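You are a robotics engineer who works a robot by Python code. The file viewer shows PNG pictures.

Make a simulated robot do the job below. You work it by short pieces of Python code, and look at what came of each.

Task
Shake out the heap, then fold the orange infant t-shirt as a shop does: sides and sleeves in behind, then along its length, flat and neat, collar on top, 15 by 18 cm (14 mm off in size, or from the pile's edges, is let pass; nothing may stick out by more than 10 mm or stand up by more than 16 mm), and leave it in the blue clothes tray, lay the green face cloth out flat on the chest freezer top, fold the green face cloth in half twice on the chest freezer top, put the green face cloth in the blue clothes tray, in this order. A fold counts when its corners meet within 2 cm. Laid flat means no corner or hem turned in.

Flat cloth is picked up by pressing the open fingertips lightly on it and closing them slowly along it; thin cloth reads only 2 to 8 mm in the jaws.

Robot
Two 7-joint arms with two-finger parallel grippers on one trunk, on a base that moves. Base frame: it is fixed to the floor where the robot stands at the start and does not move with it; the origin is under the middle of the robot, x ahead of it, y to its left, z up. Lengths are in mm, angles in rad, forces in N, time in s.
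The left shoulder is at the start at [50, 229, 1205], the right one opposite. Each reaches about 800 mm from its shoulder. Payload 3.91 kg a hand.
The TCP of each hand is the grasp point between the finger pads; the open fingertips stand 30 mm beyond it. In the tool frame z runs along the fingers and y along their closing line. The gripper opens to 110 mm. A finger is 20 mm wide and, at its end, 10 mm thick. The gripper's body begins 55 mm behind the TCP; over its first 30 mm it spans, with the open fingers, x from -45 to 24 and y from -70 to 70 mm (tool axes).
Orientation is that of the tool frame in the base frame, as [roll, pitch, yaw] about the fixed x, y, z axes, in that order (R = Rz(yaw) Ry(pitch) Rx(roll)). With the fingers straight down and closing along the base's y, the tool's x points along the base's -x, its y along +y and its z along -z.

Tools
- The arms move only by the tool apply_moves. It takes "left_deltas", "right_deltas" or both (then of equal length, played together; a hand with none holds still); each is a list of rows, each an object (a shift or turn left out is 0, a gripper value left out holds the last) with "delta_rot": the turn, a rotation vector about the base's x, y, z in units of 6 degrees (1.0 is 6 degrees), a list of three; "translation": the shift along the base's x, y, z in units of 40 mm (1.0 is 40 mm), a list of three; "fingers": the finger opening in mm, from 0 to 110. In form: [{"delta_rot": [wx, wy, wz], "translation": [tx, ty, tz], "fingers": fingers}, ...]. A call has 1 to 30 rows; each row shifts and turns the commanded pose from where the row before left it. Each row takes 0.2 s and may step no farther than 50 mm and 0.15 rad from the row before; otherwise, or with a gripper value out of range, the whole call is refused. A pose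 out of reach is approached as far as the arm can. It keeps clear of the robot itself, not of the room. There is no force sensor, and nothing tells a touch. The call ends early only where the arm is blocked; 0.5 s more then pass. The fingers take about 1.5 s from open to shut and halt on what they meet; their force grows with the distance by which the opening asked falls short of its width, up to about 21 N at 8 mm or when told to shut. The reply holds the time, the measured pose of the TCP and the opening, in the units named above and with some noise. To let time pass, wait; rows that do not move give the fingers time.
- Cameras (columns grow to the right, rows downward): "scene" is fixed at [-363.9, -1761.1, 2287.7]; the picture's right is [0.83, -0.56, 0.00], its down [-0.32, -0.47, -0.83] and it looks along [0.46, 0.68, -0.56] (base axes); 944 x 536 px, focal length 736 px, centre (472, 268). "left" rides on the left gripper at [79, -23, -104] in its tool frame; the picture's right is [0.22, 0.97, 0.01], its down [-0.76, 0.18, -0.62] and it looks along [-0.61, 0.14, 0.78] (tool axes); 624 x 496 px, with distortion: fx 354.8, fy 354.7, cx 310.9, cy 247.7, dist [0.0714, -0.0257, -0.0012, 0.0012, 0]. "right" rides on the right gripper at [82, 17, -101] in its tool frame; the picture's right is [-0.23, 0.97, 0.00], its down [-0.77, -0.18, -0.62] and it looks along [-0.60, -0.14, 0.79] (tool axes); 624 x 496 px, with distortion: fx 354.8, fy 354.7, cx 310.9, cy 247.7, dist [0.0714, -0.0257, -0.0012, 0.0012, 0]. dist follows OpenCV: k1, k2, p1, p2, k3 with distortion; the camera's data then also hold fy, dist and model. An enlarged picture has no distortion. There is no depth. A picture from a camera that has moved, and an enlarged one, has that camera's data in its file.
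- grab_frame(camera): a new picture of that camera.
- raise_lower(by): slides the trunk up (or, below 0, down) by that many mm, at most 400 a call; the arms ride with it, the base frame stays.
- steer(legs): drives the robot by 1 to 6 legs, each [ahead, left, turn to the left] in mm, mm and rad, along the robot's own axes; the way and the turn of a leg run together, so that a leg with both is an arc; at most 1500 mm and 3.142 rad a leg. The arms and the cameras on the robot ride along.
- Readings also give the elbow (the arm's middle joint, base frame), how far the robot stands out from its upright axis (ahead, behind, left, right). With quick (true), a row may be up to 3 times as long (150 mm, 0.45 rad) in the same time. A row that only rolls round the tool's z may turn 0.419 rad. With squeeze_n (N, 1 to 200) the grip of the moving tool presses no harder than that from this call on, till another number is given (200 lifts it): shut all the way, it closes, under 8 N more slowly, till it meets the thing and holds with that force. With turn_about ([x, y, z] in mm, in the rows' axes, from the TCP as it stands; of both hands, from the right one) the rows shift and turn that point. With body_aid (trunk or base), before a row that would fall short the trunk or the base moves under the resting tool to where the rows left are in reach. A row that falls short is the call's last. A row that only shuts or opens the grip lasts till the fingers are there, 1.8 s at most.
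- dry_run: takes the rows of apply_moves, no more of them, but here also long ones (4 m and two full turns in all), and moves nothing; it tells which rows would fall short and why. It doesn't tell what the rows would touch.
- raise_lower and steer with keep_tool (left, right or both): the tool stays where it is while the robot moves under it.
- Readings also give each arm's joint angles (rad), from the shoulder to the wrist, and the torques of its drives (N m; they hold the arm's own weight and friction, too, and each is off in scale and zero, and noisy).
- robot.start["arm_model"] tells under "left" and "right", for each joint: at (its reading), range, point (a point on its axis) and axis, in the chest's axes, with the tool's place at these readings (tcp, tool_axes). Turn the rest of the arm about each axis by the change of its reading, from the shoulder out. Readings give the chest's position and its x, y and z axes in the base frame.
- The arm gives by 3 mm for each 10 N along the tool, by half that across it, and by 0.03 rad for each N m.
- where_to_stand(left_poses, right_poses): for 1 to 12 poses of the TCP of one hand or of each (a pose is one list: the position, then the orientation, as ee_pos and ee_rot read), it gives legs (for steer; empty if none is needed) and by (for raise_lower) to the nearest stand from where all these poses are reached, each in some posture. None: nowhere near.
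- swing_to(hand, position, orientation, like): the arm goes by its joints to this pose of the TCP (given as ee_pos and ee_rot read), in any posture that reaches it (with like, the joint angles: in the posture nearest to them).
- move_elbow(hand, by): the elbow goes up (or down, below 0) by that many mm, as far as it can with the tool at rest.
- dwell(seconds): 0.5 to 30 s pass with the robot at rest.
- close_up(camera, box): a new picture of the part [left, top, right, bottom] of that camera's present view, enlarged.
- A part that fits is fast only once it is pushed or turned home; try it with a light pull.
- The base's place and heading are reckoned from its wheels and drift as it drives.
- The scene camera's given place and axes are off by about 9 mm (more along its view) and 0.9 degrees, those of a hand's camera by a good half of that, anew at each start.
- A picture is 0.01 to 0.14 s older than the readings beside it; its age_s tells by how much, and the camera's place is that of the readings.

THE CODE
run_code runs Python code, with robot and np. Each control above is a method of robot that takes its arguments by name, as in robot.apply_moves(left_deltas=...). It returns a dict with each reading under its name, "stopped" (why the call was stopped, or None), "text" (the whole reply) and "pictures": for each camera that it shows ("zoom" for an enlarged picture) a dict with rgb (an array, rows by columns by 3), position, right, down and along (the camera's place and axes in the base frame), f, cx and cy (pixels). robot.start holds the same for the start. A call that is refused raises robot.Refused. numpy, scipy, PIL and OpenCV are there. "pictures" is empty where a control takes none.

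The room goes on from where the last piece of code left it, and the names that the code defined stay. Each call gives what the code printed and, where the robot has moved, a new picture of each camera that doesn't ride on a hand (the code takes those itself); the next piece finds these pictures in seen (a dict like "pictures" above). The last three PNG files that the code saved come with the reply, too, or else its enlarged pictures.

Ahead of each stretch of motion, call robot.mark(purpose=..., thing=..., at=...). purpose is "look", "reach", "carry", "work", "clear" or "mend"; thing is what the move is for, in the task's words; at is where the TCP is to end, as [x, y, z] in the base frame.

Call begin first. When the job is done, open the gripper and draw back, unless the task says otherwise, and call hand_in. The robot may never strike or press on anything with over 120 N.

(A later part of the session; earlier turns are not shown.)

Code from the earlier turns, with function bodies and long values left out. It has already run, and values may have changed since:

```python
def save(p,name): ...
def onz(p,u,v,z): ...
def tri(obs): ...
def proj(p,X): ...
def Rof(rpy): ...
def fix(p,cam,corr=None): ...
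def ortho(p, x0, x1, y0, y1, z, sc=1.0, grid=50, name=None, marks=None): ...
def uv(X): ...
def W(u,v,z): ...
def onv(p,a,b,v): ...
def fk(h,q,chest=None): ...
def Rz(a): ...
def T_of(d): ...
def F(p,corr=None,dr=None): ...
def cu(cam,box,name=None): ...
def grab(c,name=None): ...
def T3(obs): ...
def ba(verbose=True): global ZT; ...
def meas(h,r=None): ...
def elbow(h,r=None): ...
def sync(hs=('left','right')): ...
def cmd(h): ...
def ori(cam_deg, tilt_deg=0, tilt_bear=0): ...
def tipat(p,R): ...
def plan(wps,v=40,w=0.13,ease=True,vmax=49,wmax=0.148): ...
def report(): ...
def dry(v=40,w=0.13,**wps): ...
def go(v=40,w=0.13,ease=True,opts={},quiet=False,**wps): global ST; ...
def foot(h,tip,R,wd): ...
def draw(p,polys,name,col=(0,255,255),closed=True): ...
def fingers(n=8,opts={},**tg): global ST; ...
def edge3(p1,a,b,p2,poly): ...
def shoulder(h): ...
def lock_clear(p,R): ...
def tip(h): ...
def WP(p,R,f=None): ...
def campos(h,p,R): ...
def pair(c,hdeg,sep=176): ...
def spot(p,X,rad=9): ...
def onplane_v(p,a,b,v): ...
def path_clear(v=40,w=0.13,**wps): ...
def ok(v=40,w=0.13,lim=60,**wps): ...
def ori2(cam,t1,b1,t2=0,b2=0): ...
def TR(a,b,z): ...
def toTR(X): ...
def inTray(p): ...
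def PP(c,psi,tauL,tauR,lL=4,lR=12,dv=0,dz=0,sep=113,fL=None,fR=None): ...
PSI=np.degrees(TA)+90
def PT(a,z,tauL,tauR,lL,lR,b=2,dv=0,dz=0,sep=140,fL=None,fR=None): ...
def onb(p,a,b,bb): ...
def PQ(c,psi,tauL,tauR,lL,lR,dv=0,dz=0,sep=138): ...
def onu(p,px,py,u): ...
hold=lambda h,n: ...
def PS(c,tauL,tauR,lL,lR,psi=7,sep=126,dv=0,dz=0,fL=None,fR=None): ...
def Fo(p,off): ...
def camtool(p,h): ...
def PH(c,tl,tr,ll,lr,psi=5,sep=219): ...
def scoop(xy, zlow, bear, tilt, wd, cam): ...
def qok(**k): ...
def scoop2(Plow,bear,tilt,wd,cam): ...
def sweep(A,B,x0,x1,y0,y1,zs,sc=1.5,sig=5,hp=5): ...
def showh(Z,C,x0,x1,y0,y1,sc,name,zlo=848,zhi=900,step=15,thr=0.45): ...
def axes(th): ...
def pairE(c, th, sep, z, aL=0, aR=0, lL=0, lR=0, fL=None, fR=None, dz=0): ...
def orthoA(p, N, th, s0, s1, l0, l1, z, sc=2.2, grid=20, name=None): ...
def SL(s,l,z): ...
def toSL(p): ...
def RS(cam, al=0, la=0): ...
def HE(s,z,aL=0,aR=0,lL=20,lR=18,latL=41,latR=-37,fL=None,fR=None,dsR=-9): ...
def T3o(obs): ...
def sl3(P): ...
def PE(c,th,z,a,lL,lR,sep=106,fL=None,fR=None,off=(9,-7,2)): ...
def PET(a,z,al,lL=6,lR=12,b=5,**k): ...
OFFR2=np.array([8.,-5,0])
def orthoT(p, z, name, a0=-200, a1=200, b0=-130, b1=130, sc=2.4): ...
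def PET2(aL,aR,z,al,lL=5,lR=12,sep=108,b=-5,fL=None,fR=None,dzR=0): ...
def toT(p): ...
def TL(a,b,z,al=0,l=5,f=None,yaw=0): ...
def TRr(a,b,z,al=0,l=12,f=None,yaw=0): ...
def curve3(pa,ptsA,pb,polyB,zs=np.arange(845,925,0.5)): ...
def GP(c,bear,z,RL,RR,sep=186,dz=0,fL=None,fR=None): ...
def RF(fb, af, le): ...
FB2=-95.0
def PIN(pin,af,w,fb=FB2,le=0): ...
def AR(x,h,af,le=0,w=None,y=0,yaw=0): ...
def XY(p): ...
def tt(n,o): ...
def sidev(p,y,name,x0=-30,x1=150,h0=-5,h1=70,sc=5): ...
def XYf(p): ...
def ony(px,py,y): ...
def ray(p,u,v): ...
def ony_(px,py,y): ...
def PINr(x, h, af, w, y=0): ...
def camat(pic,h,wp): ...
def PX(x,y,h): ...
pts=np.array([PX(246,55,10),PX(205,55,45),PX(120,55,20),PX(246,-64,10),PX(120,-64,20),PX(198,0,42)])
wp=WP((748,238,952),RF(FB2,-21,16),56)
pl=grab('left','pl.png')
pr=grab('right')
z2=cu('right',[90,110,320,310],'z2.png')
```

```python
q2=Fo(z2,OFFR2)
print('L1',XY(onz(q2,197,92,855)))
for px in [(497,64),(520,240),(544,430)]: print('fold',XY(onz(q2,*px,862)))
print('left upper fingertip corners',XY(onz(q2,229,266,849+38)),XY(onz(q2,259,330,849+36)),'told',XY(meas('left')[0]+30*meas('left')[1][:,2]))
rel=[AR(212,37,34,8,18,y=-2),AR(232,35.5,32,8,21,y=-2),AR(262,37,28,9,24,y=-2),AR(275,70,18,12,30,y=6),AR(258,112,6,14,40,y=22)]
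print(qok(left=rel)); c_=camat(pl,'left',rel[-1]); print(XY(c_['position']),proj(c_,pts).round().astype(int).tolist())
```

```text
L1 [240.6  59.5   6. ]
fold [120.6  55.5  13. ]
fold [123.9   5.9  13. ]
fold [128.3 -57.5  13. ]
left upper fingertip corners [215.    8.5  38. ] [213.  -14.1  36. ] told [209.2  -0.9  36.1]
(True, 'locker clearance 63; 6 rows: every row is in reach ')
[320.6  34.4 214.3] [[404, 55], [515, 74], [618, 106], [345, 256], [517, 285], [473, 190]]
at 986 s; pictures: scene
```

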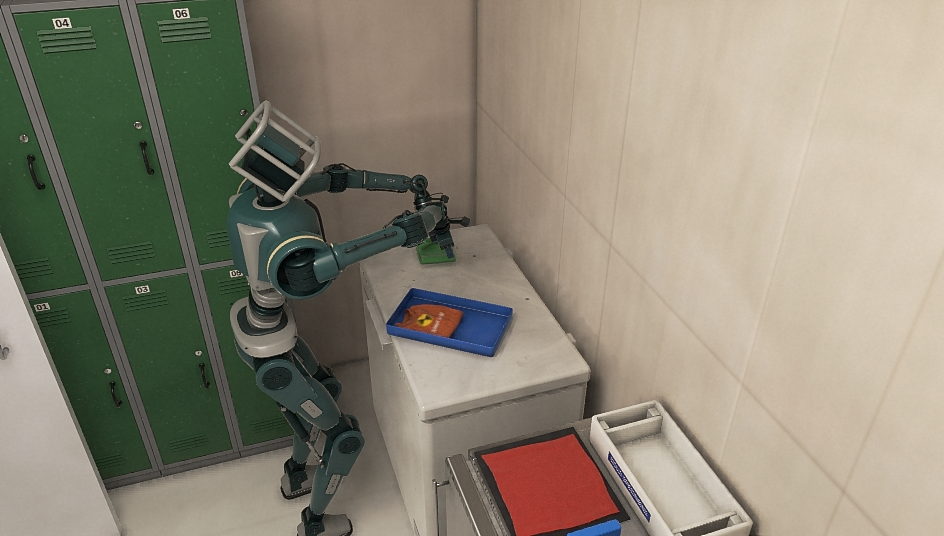

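```python
rel=[AR(212,37,34,8,18,y=-2),AR(232,35.5,32,7,21,y=-2),AR(260,37,28,7,24,y=-2),AR(268,68,16,8,30,y=12),AR(245,112,2,11,40,y=36)]
r_=qok(left=rel); print(r_,[lock_clear(*w[:2]) for w in rel]); c_=camat(pl,'left',rel[-1]); print(proj(c_,pts).round().astype(int).tolist())
if r_[0]:
    robot.mark(purpose='clear',thing='green face cloth',at=W(*rel[-1][0]).tolist())
    go(left=rel,v=[0.5,6,7,16,22],w=0.1,ease=False)
pl=grab('left','pl.png'); pr=grab('right'); z2=cu('right',[110,110,340,310],'z2.png'); b=cu('scene',[405,225,475,280],'b.png')
```

```text
(True, 'locker clearance 72; 6 rows: every row is in reach ') [(72, 581), (74, 588), (74, 592), (73, 578), (78, 561)]
[[389, 71], [493, 96], [613, 125], [331, 262], [505, 298], [453, 208]]
left tcp [770.2 418.6 988.7] err [ 1.  -1.4 -1.7] rot 0.004 w 40.5 elb [ 446.  501. 1214.] q [1.609, 0.524, -1.787, 0.951, -1.442, 1.237, 0.232] tq [16.13, 0.5, 5.43, -1.43, -0.04, -0.25, 0.07]
right tcp [738.  225.5 978.6] err [-1.  -2.6 -0.3] rot 0.004 w 56.1 elb [ 532.  -80. 1245.] q [1.721, 0.028, -2.053, 1.119, -1.363, 0.777, 1.258] tq [15.87, 0.71, 5.91, -2.14, -0.09, -0.54, -0.13]
t 989.2 chest z 1208.1
at 989 s; pictures: scene, pl.png, z2.png, b.png
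```

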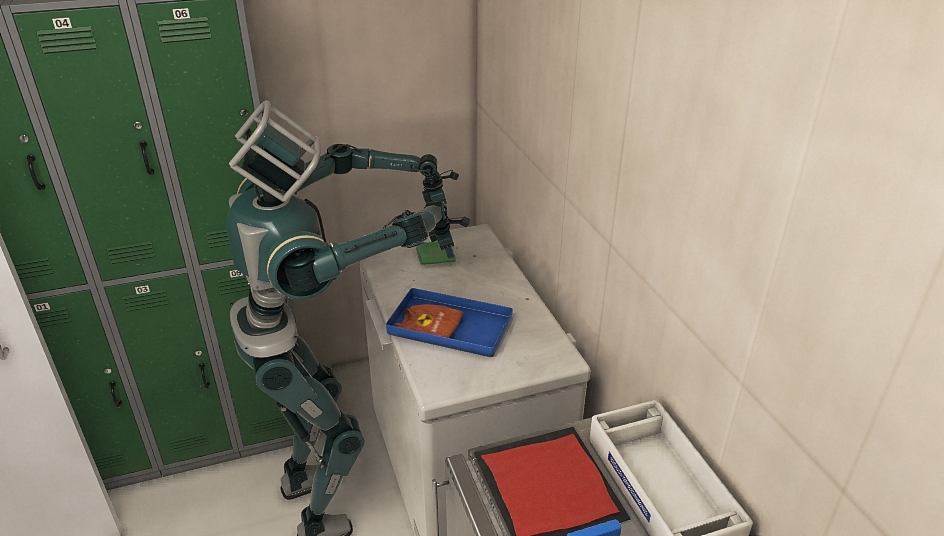

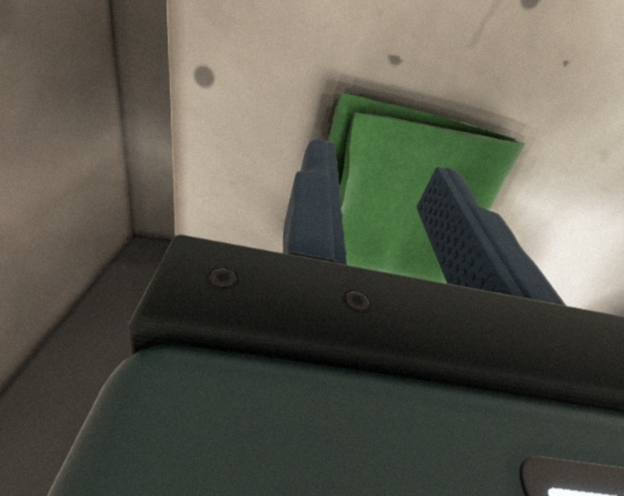

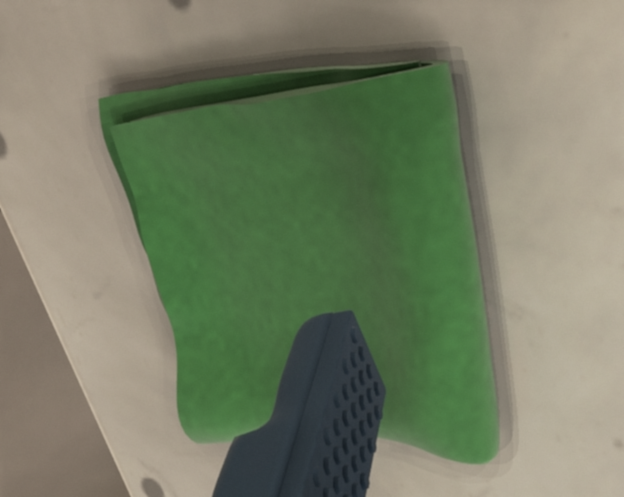

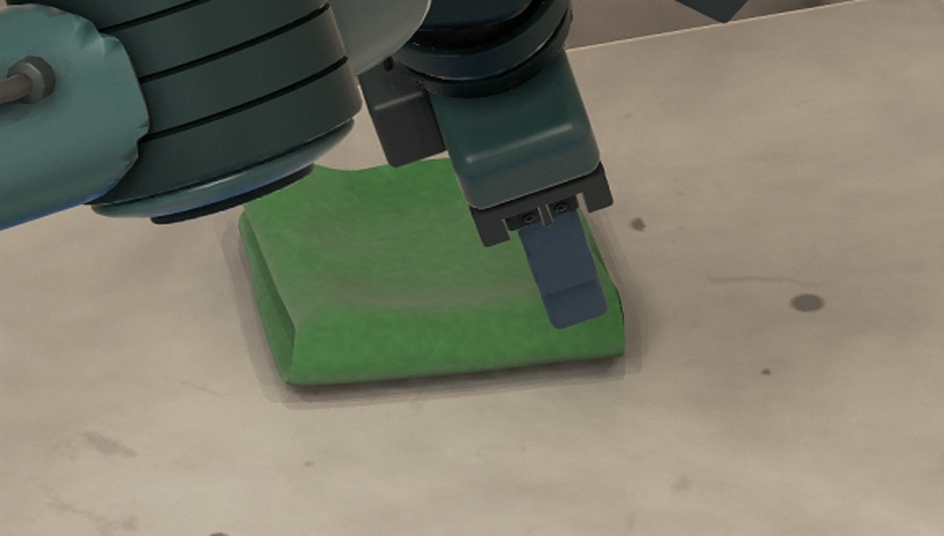

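```python
z1=cu('left',[310,75,400,147],'z1.png'); z2=cu('right',[130,125,205,185],'z2.png'); z5=cu('left',[320,80,540,200],'z5.png')
print(XY(F(z1)['position']))
```

```text
[287.9  72.9 248.2]
at 989 s; pictures: z1.png, z2.png, z5.png
```

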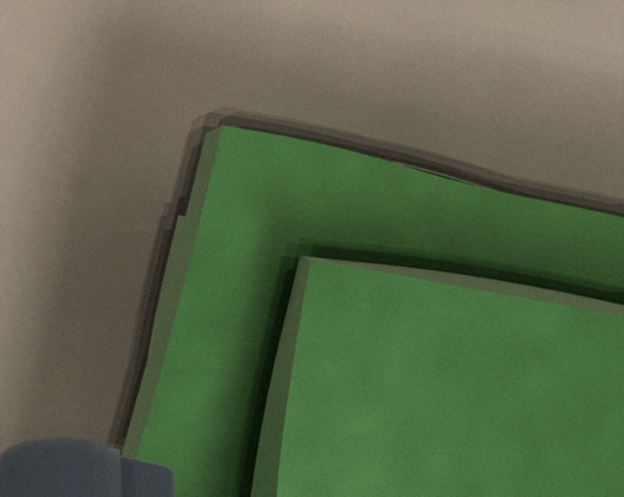

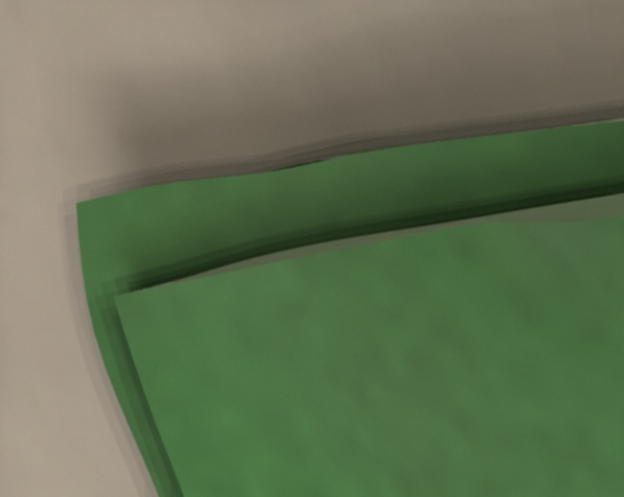

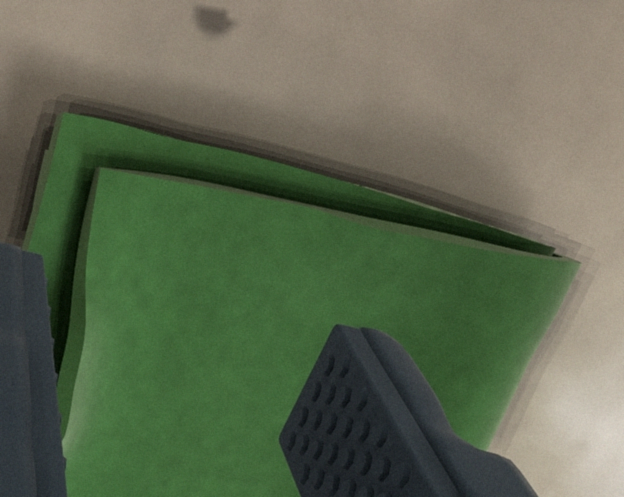

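```python
c3=tt('L3',[('l',z1,221,126),('r',z2,78,203)]); c4=tt('L4',[('l',z1,310,258),('r',z2,116,296)])
print('L2',XY(onz(F(z1),180,216,859)),XY(onz(F(z1),180,216,864)))
print('L1 (before) [244.7 54.9 5]; L1 edge',XY(onz(F(z1),440,174,855)))
print('fold corner',XY(onz(F(z5),580,263,868)))
print('spot',tt('spot',[('l',pl,394,60),('r',pr,172,109)]),tt('spot2',[('l',pl,204,76),('r',pr,96,165)]),tt('spot3',[('l',pl,566,63),('r',pr,289,45)]))
print(np.linalg.norm((c3-c4)[:2]),np.linalg.norm(c3-c4))
```

```text
L3 [251.7  59.1  16.6] [1.1, 1.1]
L4 [242.5  50.8  23.5] [0.8, 0.8]
L2 [252.4  49.4  10. ] [253.1  49.9  15. ]
L1 (before) [244.7 54.9 5]; L1 edge [229.3  57.7   6. ]
fold corner [128.8  53.2  19. ]
spot [222.1  83.4  -1.6] [1.9, 1.9]
spot2 [ 3.346e+02  4.880e+01 -2.000e-01] [1.4, 1.4]
spot3 [112.5 105.1  -4.8] [2.8, 2.8]
spot [819.9 391.5 847.4] [795.3 506.6 848.8] [832.  280.4 844.2]
12.38426420906785 14.176741515595133
at 989 s; pictures: none, as the robot has not moved
```

```python
def PS(x,y,h,be,w,le=6,fb=FB2,org=None):
    R=RF(fb,-be,le); f=np.array([np.cos(np.radians(fb)),np.sin(np.radians(fb)),0]); c=R[:,1]*np.sign(R[:,1]@(-f))
    p=PX(x,y,h) if org is None else np.array(org,float)
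    return WP(p-c*w/2,R,w)
FBT=PSI-180
def PT(a,b_,z,be,w,le=0,yaw=0): return PS(0,0,0,be,w,le,FBT+yaw,org=TR(a,b_,z))
print(TR(98,-29,865),FBT)
for le in (6,8,10,12):
    S=[PS(158,5,45,15,48,le),PS(158,5,16,13.5,47,le),PS(158,5,16,19,30,le),PS(158,5,16,34,13,le)]
    print(le,qok(right=S),[round(np.linalg.norm(w[0]-190*w[1][:,2]-shoulder('right'))) for w in S])
C=[PS(160,5,70,34,13,8),PS(120,8,150,34,13,6),PT(98,50,1010,34,13),PT(98,45,960,34,13),PT(98,0,900,34,13),PT(98,-29,868,34,13),PT(98,-29,868,13,46),PT(98,-29,960,13,46)]
print(qok(right=S+C))
```

```text
[ 720.53297999 -119.38319501  865.        ] -128.33534026552508
6 (False, 'locker clearance 999; 7 rows: right hand would fall short: row 3, 4 (row 3: joint 2 at its end (1 is at the shoulder); short by 9.0 mm and 0.017 rad; another posture of the arm reaches the last pose; with body_aid the robot looks ') [619, 628, 621, 601]
8 (False, 'locker clearance 999; 7 rows: right hand would fall short: row 4 (row 4: joint 2 at its end (1 is at the shoulder); short by 29.0 mm and 0.0 rad; another posture of the arm reaches the last pose; with body_aid the robot looks for ') [613, 623, 616, 596]
10 (False, 'locker clearance 999; 7 rows: right hand would fall short: row 4 (row 4: joint 2 at its end (1 is at the shoulder); short by 10.0 mm and 0.0 rad; another posture of the arm reaches the last pose; with body_aid the robot looks for ') [608, 618, 611, 591]
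12 (True, 'locker clearance 999; 7 rows: every row is in reach ') [604, 613, 607, 587]
(True, 'locker clearance 999; 31 rows: every row is in reach ')
at 989 s; pictures: scene
```

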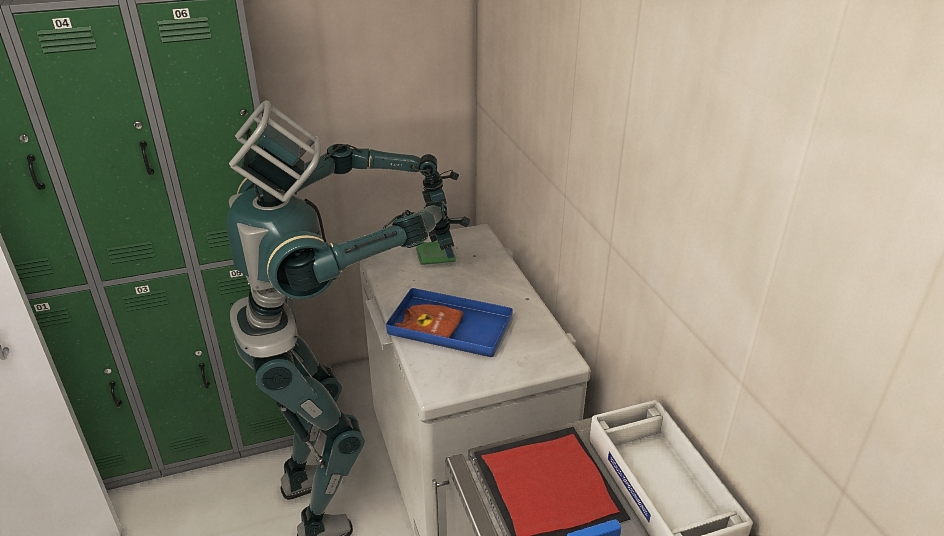

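```python
LE=13; Z0R=2.5+10*np.sin(np.radians(LE))
def hin(w,be): return (w+10)*np.sin(np.radians(be))+Z0R
S=[PS(158,-1,hin(46,19)+26,19,48,LE),PS(158,-1,hin(46,19),19,46,LE),PS(158,-1,hin(32,23),23,32,LE),PS(158,-1,hin(22,28),28,22,LE),PS(158,-1,hin(13,32),32,13,LE)]
print(qok(right=S),[round(np.linalg.norm(w[0]-190*w[1][:,2]-shoulder('right'))) for w in S],[round(hin(*a),1) for a in ((46,19),(32,23),(22,28),(13,32))])
def body_clear(wp):
    g=np.array([[x,y,z] for x in np.linspace(-45,24,8) for y in np.linspace(-70,70,29) for z in (-55,-70,-85)]+[[x,y,z] for x in (-10,10) for y in (-wp[2]/2-22,wp[2]/2+22) for z in np.linspace(-55,5,13)])
    P=wp[0]+g@wp[1].T; T=np.array([toTR(p) for p in P]); a,b_,z=T[:,0],T[:,1],P[:,2]
    dn=np.hypot(np.maximum(0,np.maximum(b_+111,-124-b_)),np.maximum(0,z-886)); de=np.hypot(np.maximum(0,np.maximum(169-a,a-182)),np.maximum(0,z-886))
    ds=np.hypot(np.maximum(0,a-21),np.maximum(0,z-884)); ds[b_<-113]=99
    return round(dn.min()),round(de.min()),round(ds.min()),round(z.min()-849)
for b_ in (-29,-20,-12):
    print(b_,body_clear(PT(92,b_,852+hin(13,32),32,13,LE)),body_clear(PT(92,b_,852+hin(46,19),19,46,LE)))
```

```text
(True, 'locker clearance 999; 6 rows: every row is in reach ') [588, 594, 591, 586, 583] [np.float64(23.0), np.float64(21.2), np.float64(19.8), np.float64(16.9)]
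-29 (9, 69, 24, 20) (5, 70, 42, 25)
-20 (4, 69, 20, 20) (14, 70, 39, 25)
-12 (3, 69, 17, 20) (21, 70, 36, 25)
at 989 s; pictures: scene
```

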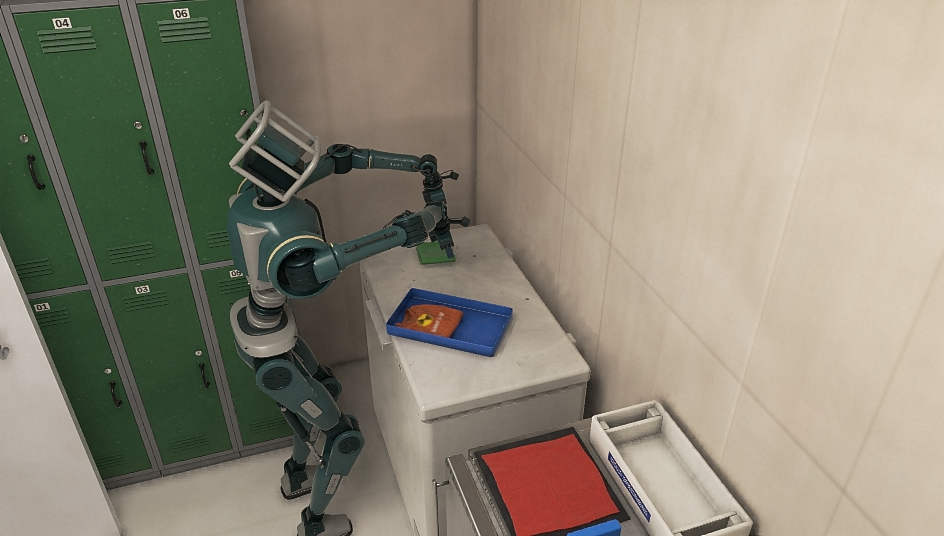

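```python
print(body_clear(PT(92,-18,852+hin(13,25)+1.5,25,13,LE)))
Lr=[WP((785,480,985),RF(FB2,6,12),50)]
r_=qok(left=Lr,right=[S[0]]); print(r_); c_=camat(pl,'left',Lr[0]); print(proj(c_,pts).round().astype(int).tolist())
if r_[0]:
    robot.dwell(seconds=1.0)
    robot.mark(purpose='reach',thing='green face cloth',at=W(*S[1][0]).tolist())
    go(left=Lr,right=[S[0]],v=20)
pl=grab('left','pl.png'); pr=grab('right','pr.png'); b=cu('scene',[405,225,475,280],'b.png')
```

```text
(15, 71, 24, 24)
(True, 'locker clearance 76; 4 rows: every row is in reach ')
[[411, 120], [489, 140], [569, 153], [365, 260], [497, 282], [461, 216]]
left tcp [ 779.6  481.5 1012.8] err [ 0.5 -2.1 -1.4] rot 0.006 w 49.5 elb [ 443.  506. 1214.] q [1.602, 0.543, -1.71, 0.719, -1.351, 1.307, -0.033] tq [16.99, 0.48, 4.26, -0.65, -0.05, -0.26, 0.11]
right tcp [720.1 300.7 917.9] err [-1.7 -2.5  0.1] rot 0.01 w 51.9 elb [ 509.    7. 1183.] q [1.515, -0.262, -2.032, 0.712, -1.326, 0.838, 1.152] tq [15.57, 0.41, 4.24, -1.59, -0.11, -0.61, -0.08]
t 991.8 chest z 1208.1
at 992 s; pictures: scene, pl.png, pr.png, b.png
```

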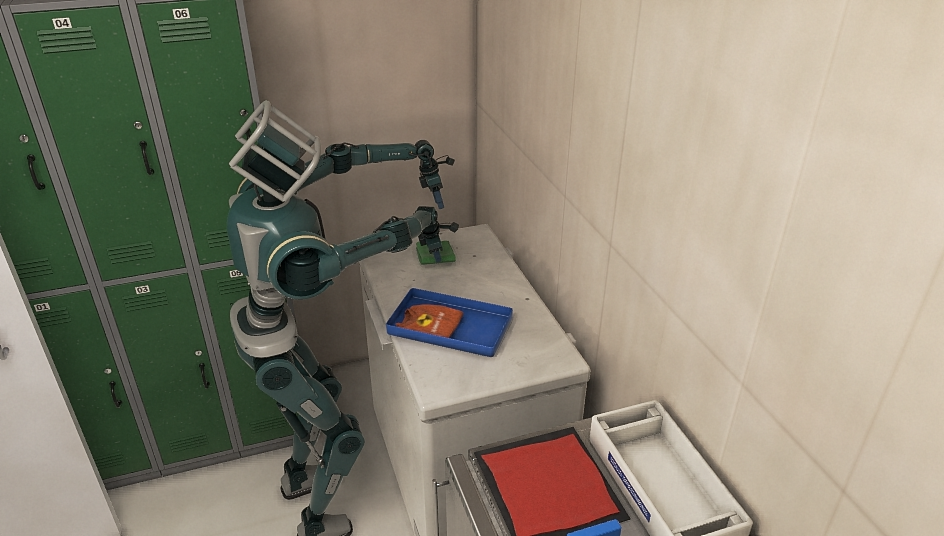

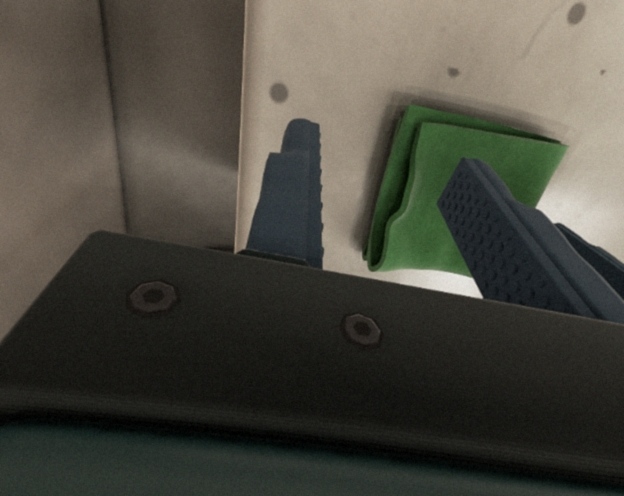

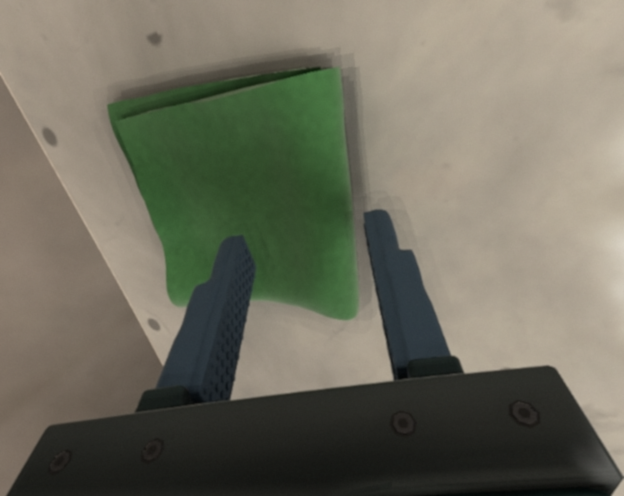

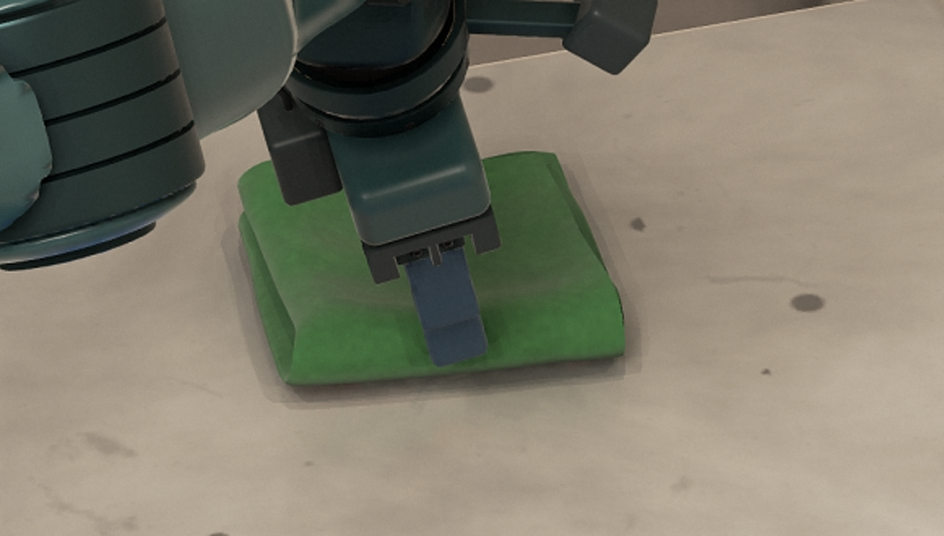

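```python
prA=pr; plA=pl
for px in [(341,70),(347,150),(353,220),(357,290)]: print('apex raw',XY(onz(F(pr),*px,865.5)))
print('sides',XY(onz(F(pr),338,69,870)),XY(onz(F(pr),345,319,860)),XY(onz(F(pr),260,299,858)),XY(onz(F(pr),108,105,868)))
print('tip',XY(meas('right')[0]+30*meas('right')[1][:,2]))
z1=cu('left',[340,170,450,290],'z1.png')
print('spine-end corners: lower',XY(onz(F(pl),363,256,856)),'upper',XY(onz(F(pl),373,270,874)))
```

```text
apex raw [114.9  63.2  16.5]
apex raw [116.5  32.4  16.5]
apex raw [118.   -0.4  16.5]
apex raw [121.  -40.1  16.5]
sides [114.6  63.6  21. ] [132.8 -64.3  11. ] [189.9 -56.6   9. ] [243.2  68.1  19. ]
tip [132.9  -1.6  41.4]
spine-end corners: lower [246.7 -61.1   7. ] upper [242.7 -62.9  25. ]
at 992 s; pictures: z1.png
```

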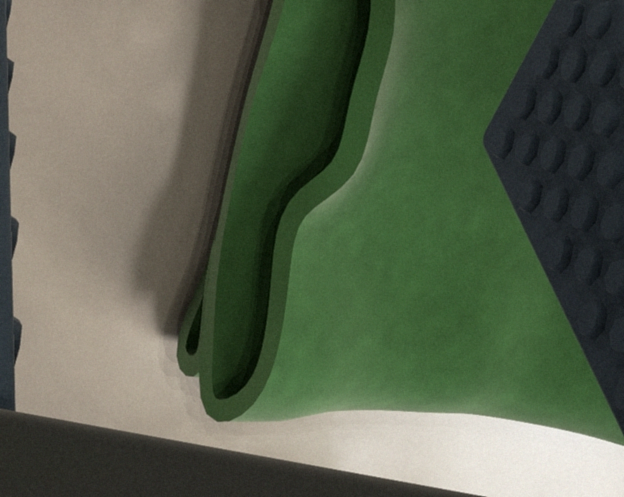

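```python
FBS=-97.5
def PSS(w,be,dz=0,x=158.5): return PS(x,0,hin(w,be)+dz,be,w,LE,FBS)
go(right=[PSS(46,18,0.5)],v=10)
robot.mark(purpose='work',thing='green face cloth',at=W(*PSS(13,25,1.5)[0]).tolist())
go(right=[PSS(40,18,0),PSS(30,20,0)],v=1.4,ease=False)
pl=grab('left'); pr=grab('right','pr.png'); b=cu('scene',[412,235,465,275],'b.png')
```

```text
left tcp [ 779.6  481.8 1012.9] err [ 0.5 -1.8 -1.3] rot 0.005 w 49.5 elb [ 443.  506. 1214.] q [1.602, 0.545, -1.71, 0.719, -1.353, 1.306, -0.031] tq [16.59, -0.17, 4.52, -1.09, -0.01, -0.23, 0.11]
right tcp [720.6 302.7 892.1] err [-0.9 -2.6 -0.2] rot 0.008 w 46.2 elb [ 499.   23. 1163.] q [1.447, -0.319, -2.058, 0.597, -1.339, 0.84, 1.159] tq [15.36, -0.29, 3.86, -1.63, -0.1, -0.51, -0.08]
t 993.1 chest z 1208.1
left tcp [ 779.5  481.6 1012.9] err [ 0.5 -2.  -1.3] rot 0.005 w 49.5 elb [ 443.  506. 1214.] q [1.602, 0.545, -1.71, 0.719, -1.353, 1.306, -0.031] tq [16.79, -0.2, 4.66, -0.88, 0.0, -0.22, 0.1]
right tcp [721.4 309.4 889.8] err [-0.8 -2.8  0. ] rot 0.007 w 29.7 elb [ 497.   24. 1160.] q [1.433, -0.326, -2.053, 0.583, -1.342, 0.808, 1.159] tq [14.04, -1.31, 3.99, -1.95, 0.02, -0.47, -0.16]
t 994.7 chest z 1208.1
at 995 s; pictures: scene, pr.png, b.png
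```

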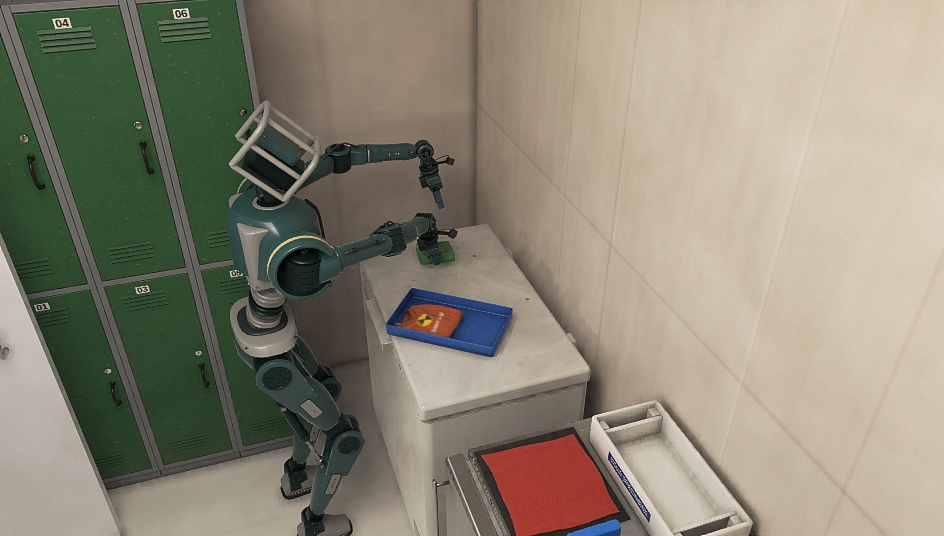

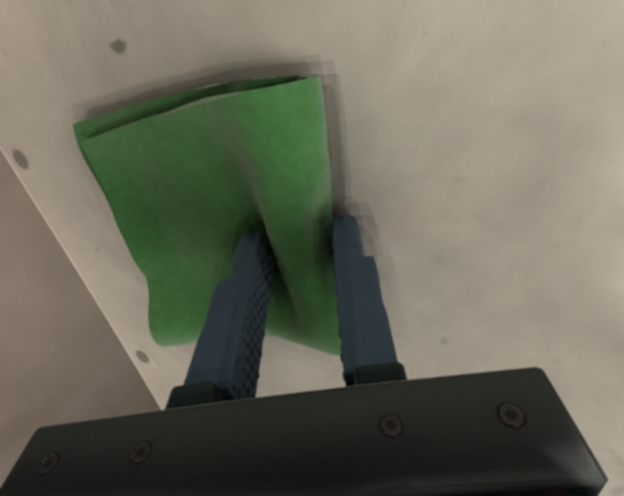

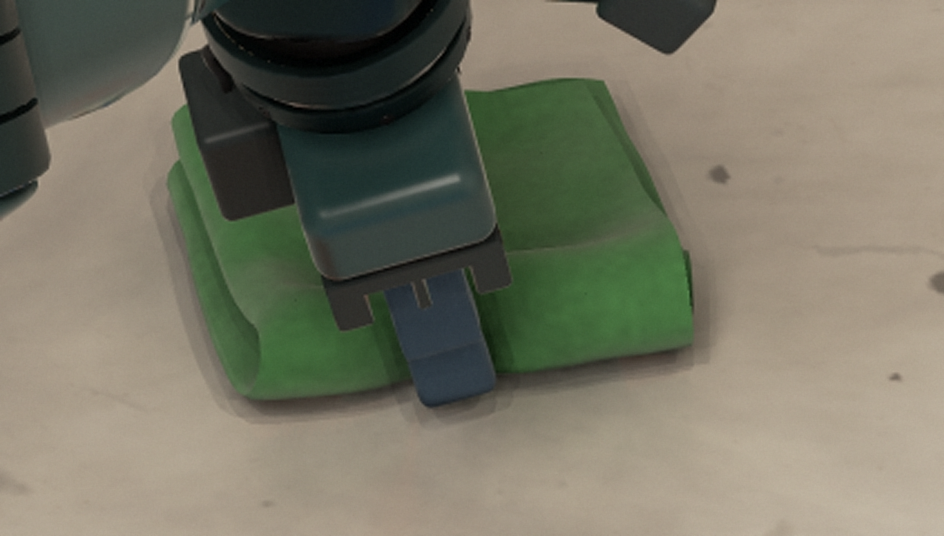

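```python
wpb=PSS(13,25,0.7)
go(right=[PSS(22,23,-0.7),wpb,(wpb[0],wpb[1],6),(wpb[0],wpb[1],0)],v=1.3,ease=False,quiet=True)
fingers(2,right=0)
pl=grab('left','pl.png'); pr=grab('right','pr.png'); b=cu('scene',[412,235,465,275],'b.png')
```

```text
left tcp [ 779.3  481.7 1013.1] err [ 0.3 -2.  -1.1] rot 0.005 w 49.5 elb [ 443.  506. 1214.] q [1.602, 0.545, -1.71, 0.719, -1.353, 1.306, -0.031] tq [17.07, -0.55, 4.55, -0.72, 0.02, -0.22, 0.11]
right tcp [721.7 315.1 889.6] err [-1.  -2.8  1.7] rot 0.015 w 11.4 elb [ 504.   10. 1158.] q [1.429, -0.278, -2.035, 0.658, -1.353, 0.702, 1.175] tq [13.0, -0.54, 3.45, -1.33, -0.04, -0.22, -0.14]
t 997.0 chest z 1208.1
at 997 s; pictures: scene, pl.png, pr.png, b.png
```

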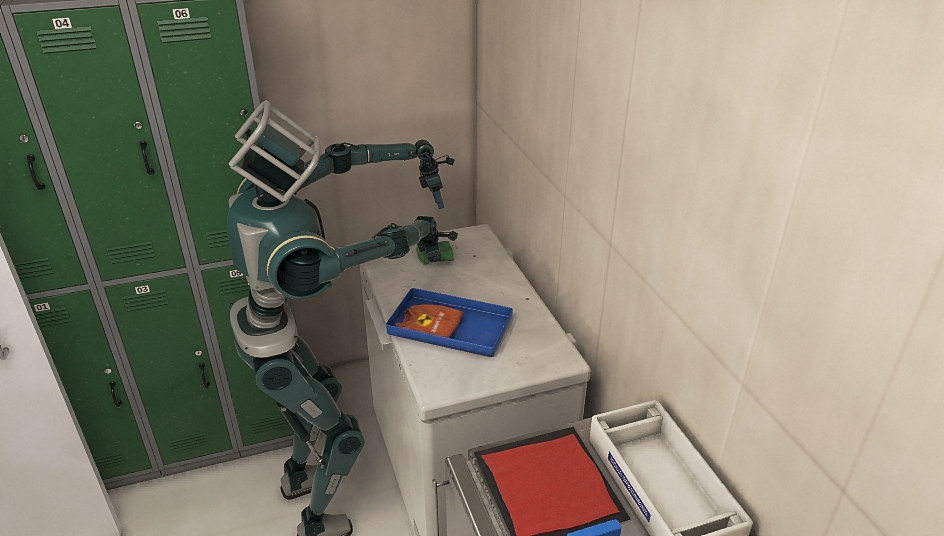

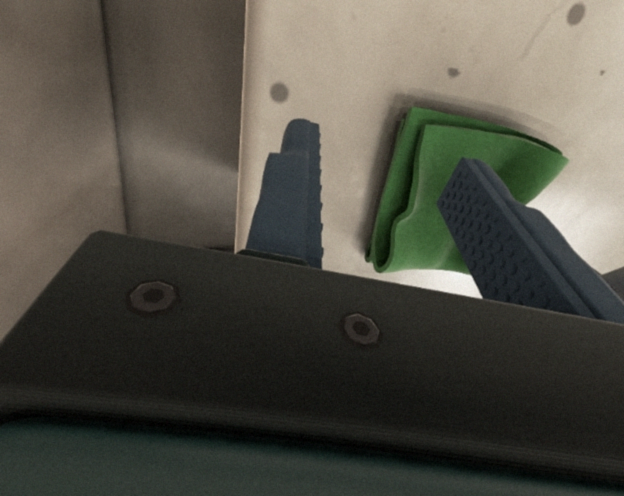

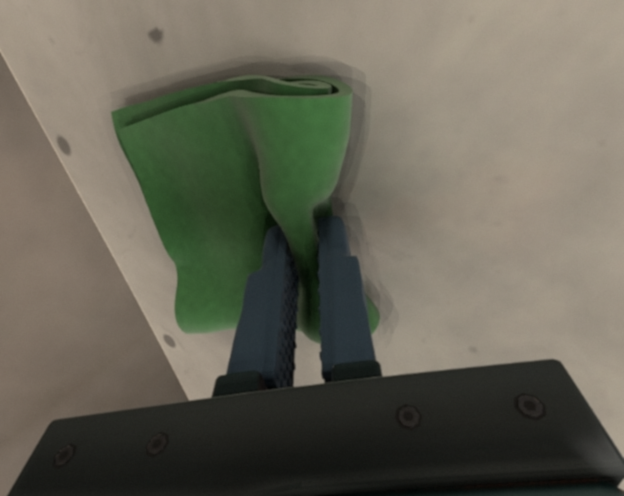

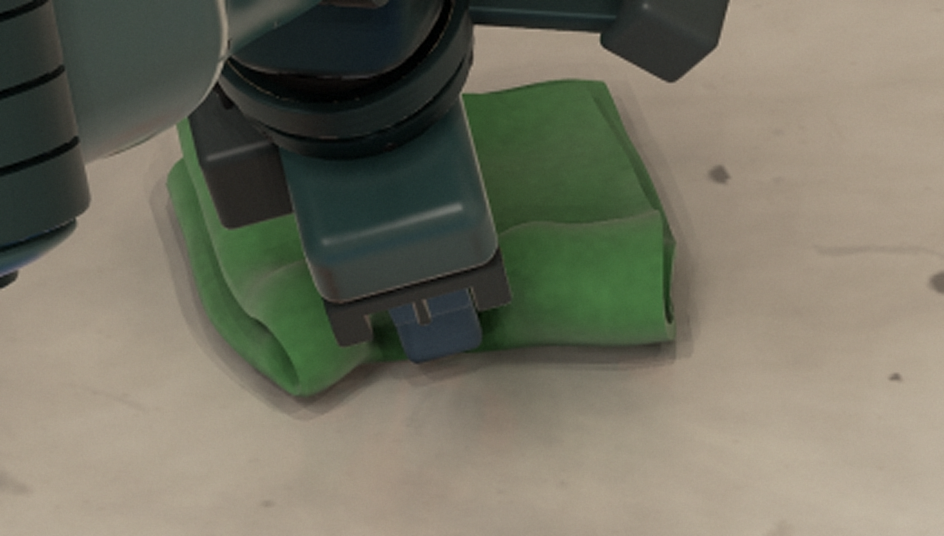

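```python
C=[PS(153,0,55,25,13,LE,FBS),PS(118,2,122,25,13,LE,FBS-4),PS(10,14,160,25,13,LE,FBS-14),PT(100,42,1005,25,13,LE)]
C=[(w[0],w[1],0) for w in C]
r_=qok(right=C); print(r_)
if r_[0]:
    robot.mark(purpose='carry',thing='green face cloth',at=W(*PT(102,-18,868,25,13,LE)[0]).tolist())
    go(right=C,v=[13,18,24,24],w=0.08)
pr=grab('right','pr.png'); b=cu('scene',[425,255,535,365],'b.png')
```

```text
(True, 'locker clearance 999; 13 rows: every row is in reach ')
left tcp [ 779.7  481.8 1012.5] err [ 0.6 -1.9 -1.7] rot 0.005 w 49.5 elb [ 443.  506. 1213.] q [1.602, 0.543, -1.71, 0.719, -1.353, 1.307, -0.031] tq [16.75, -0.33, 4.47, -1.0, 0.02, -0.15, 0.12]
right tcp [ 747.7  -79.  1028.8] err [-2.1 -3.4  0.1] rot 0.01 w 11.2 elb [ 456. -313. 1285.] q [1.979, 0.82, -2.183, 1.672, -1.578, 0.798, 1.632] tq [13.49, -1.27, 6.74, -1.61, -0.18, -0.48, -0.02]
t 1002.3 chest z 1207.4
at 1003 s; pictures: scene, pr.png, b.png
```

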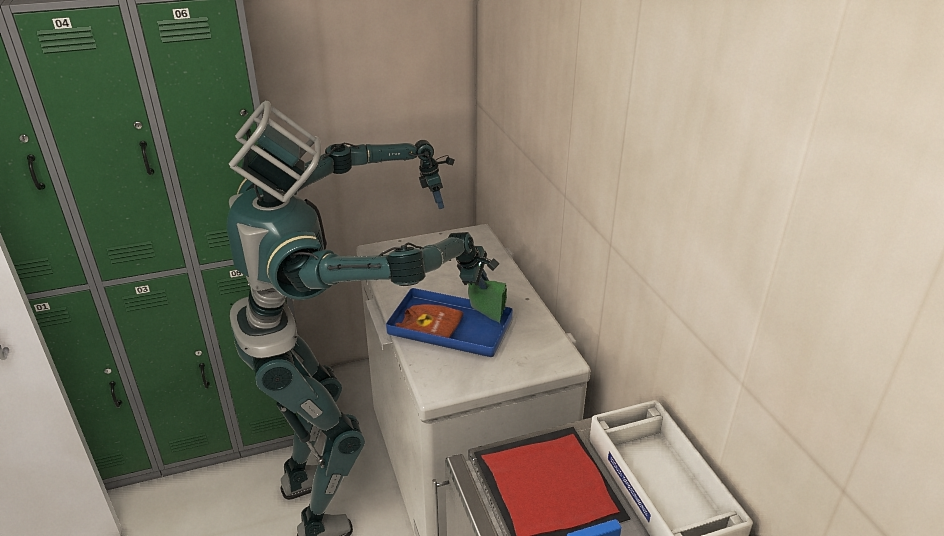

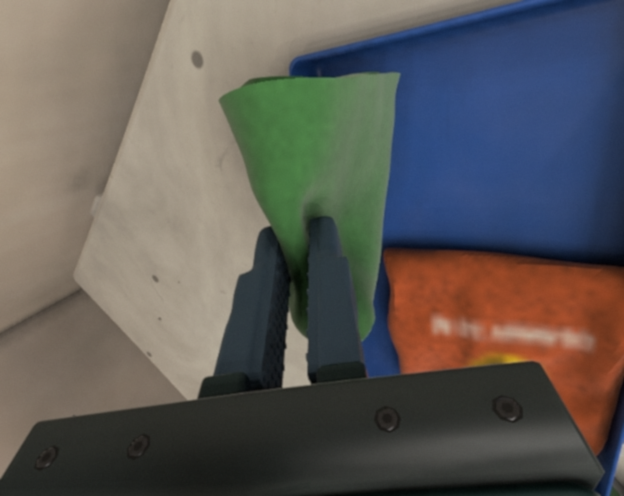

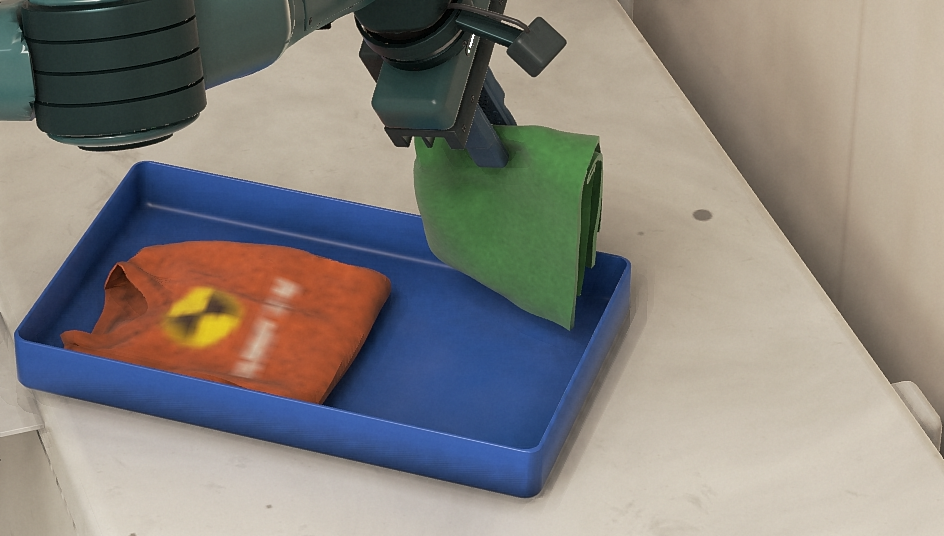

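```python
def TT3(n,o):
    p,r=T3o(o); print(n,np.round(toTR(p),1),round(p[2],1),r); return p
z3=cu('scene',[468,262,508,302],'z3.png'); z2=cu('right',[200,40,420,160],'z2.png')
TT3('L1 corner',[('r',pr,400,73),('s',b,571,329)])
TT3('spine corner',[('r',pr,220,99),('s',b,598,137)])
TT3('tray far-right rim',[('r',pr,292,62),('s',b,629,258)])
TT3('shirt far corner',[('r',pr,384,251),('s',b,390,279)])
for px in [(292,63),(400,32),(520,2)]: print('rim raw',np.round(toTR(onz(F(pr),*px,888)),1))
for px in [(384,251),(500,253),(620,267)]: print('shirt raw',np.round(toTR(onz(F(pr),*px,868)),1))
for px in [(629,258),(538,456),(143,163),(16,337)]: print('rim scene',np.round(toTR(onz(F(b),*px,886)),1))
for px in [(390,285),(360,345),(326,402)]: print('shirt scene',np.round(toTR(onz(F(b),*px,862)),1))
print('tip',np.round(toTR(tip('right')),1))
```

```text
L1 corner [151.7  18.7 884.8] 884.8 [3.5, 3.5]
spine corner [ 155.5   53.9 1008.5] 1008.5 [3.9, 3.9]
tray far-right rim [169.5  85.3 897. ] 897.0 [3.9, 3.9]
shirt far corner [ 25.5  38.8 878.9] 878.9 [0.4, 0.4]
rim raw [175.7  89.1 888. ]
rim raw [178.2  16.5 888. ]
rim raw [177.9 -40.6 888. ]
shirt raw [ 28.6  44.  868. ]
shirt raw [ 33.5 -38.9 868. ]
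shirt raw [  29.  -101.2  868. ]
rim scene [168.2 103.1 886. ]
rim scene [ 174.2 -107.   886. ]
rim scene [-172.6   96.1  886. ]
rim scene [-172.9 -106.2  886. ]
shirt scene [ 20.4  53.5 862. ]
shirt scene [ 24.  -12.7 862. ]
shirt scene [ 24. -74. 862.]
tip [ 100.3   36.1 1002.3]
at 1003 s; pictures: z3.png, z2.png
```

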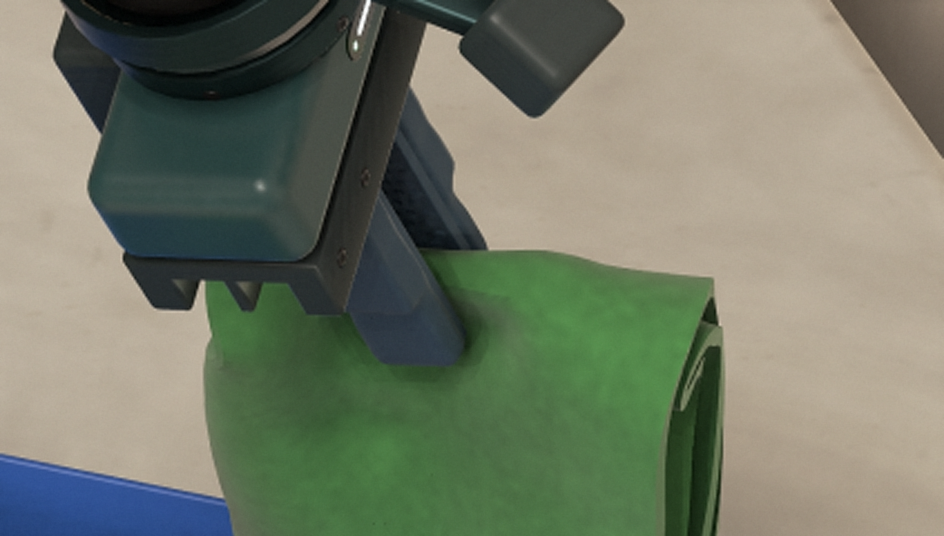

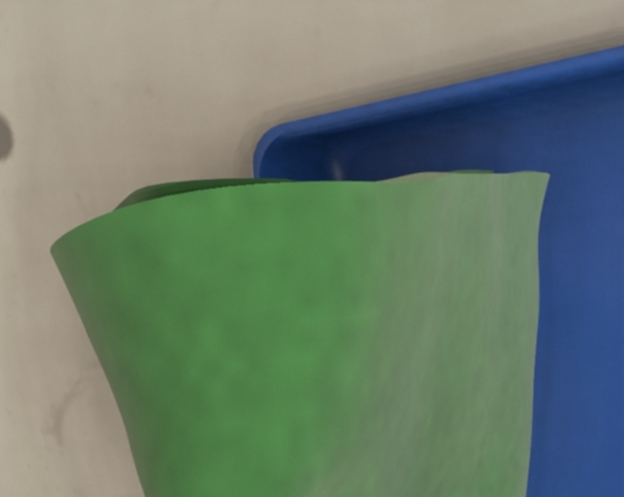

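```python
def PT0(a,b_,z,be=25,le=LE,yaw=0):
    w=PT(a,b_,z,be,13,le,yaw); return (w[0],w[1],0)
D1=[PT0(101,72,998,28),PT0(101,76,984,30),PT0(101,67,971,30),PT0(101,50,956,29),PT0(101,33,938,28)]
D2=[PT0(101,8,912,26),PT0(101,-18,886,25),PT0(101,-31,871,25)]
r_=qok(right=D1+D2); print(r_,[body_clear((w[0],w[1],13)) for w in D2])
if r_[0]:
    robot.mark(purpose='carry',thing='green face cloth',at=W(*D2[-1][0]).tolist())
    go(right=D1,v=[12,8,8,9,9],w=0.08)
pr=grab('right','pr.png'); b=cu('scene',[445,275,525,355],'b.png')
```

```text
(True, 'locker clearance 999; 6 rows: every row is in reach ') [(59, 71, 63, 67), (33, 63, 44, 42), (21, 62, 37, 27)]
left tcp [ 779.7  481.8 1012.6] err [ 0.6 -1.9 -1.6] rot 0.005 w 49.5 elb [ 442.  506. 1214.] q [1.602, 0.543, -1.71, 0.719, -1.353, 1.307, -0.031] tq [17.03, -0.13, 4.43, -0.86, 0.0, -0.23, 0.1]
right tcp [742.4 -86.9 961.3] err [-1.9 -2.6  0.6] rot 0.006 w 11.2 elb [ 457. -324. 1243.] q [1.791, 0.869, -2.147, 1.682, -1.784, 0.667, 1.721] tq [12.43, -1.32, 6.91, -1.28, -0.19, -0.56, -0.02]
t 1006.3 chest z 1207.4
at 1006 s; pictures: scene, pr.png, b.png
```

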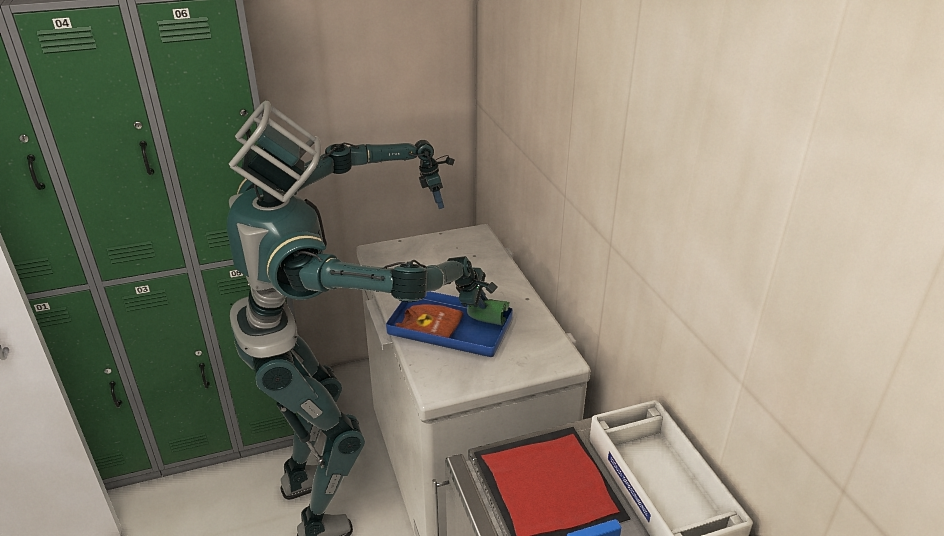

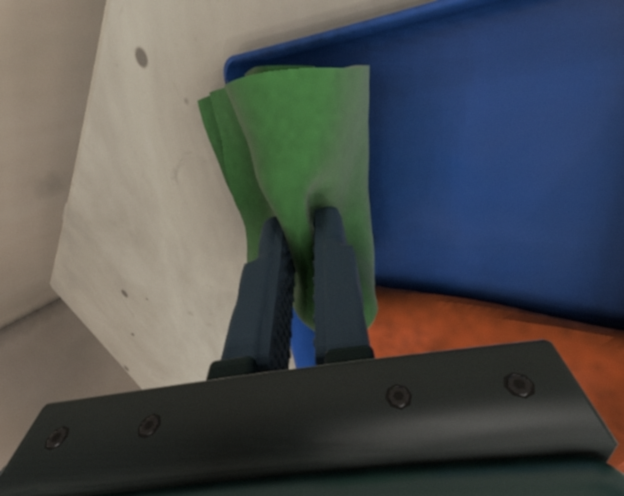

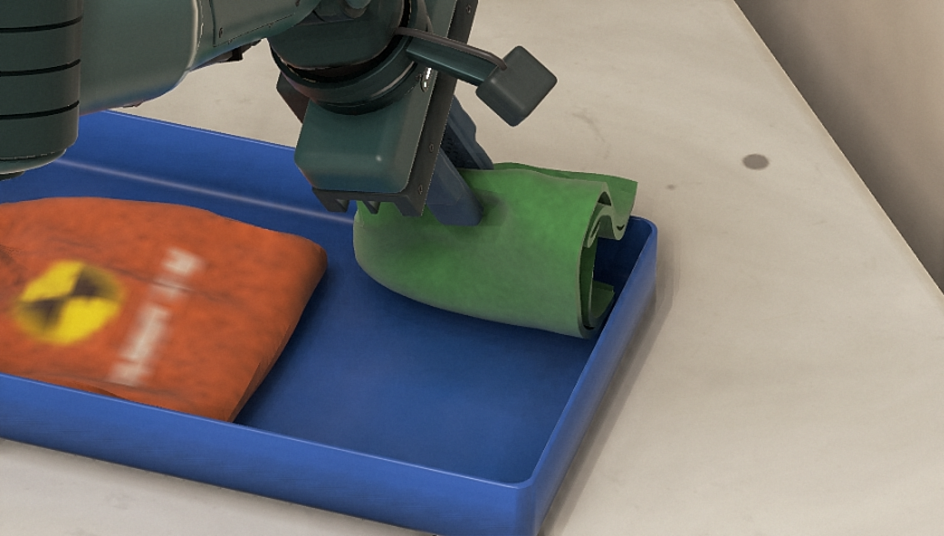

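```python
go(right=[PT0(101,8,913,26),PT0(101,-16,890,25),PT0(101,-28,877,25)],v=[9,9,6],w=0.08)
pr=grab('right','pr.png'); b=cu('scene',[445,285,525,360],'b.png')
```

```text
left tcp [ 779.7  481.8 1012.6] err [ 0.6 -1.9 -1.6] rot 0.005 w 49.5 elb [ 442.  506. 1214.] q [1.602, 0.543, -1.71, 0.719, -1.353, 1.307, -0.031] tq [16.8, -0.17, 4.64, -1.13, 0.01, -0.2, 0.13]
right tcp [ 706.  -133.7  901.2] err [-1.2 -2.6  0.5] rot 0.01 w 11.2 elb [ 431. -352. 1212.] q [1.655, 1.002, -2.14, 1.738, -1.93, 0.632, 1.719] tq [11.85, 0.31, 6.57, 0.03, -0.16, -0.3, -0.05]
t 1009.2 chest z 1207.6
at 1009 s; pictures: scene, pr.png, b.png
```

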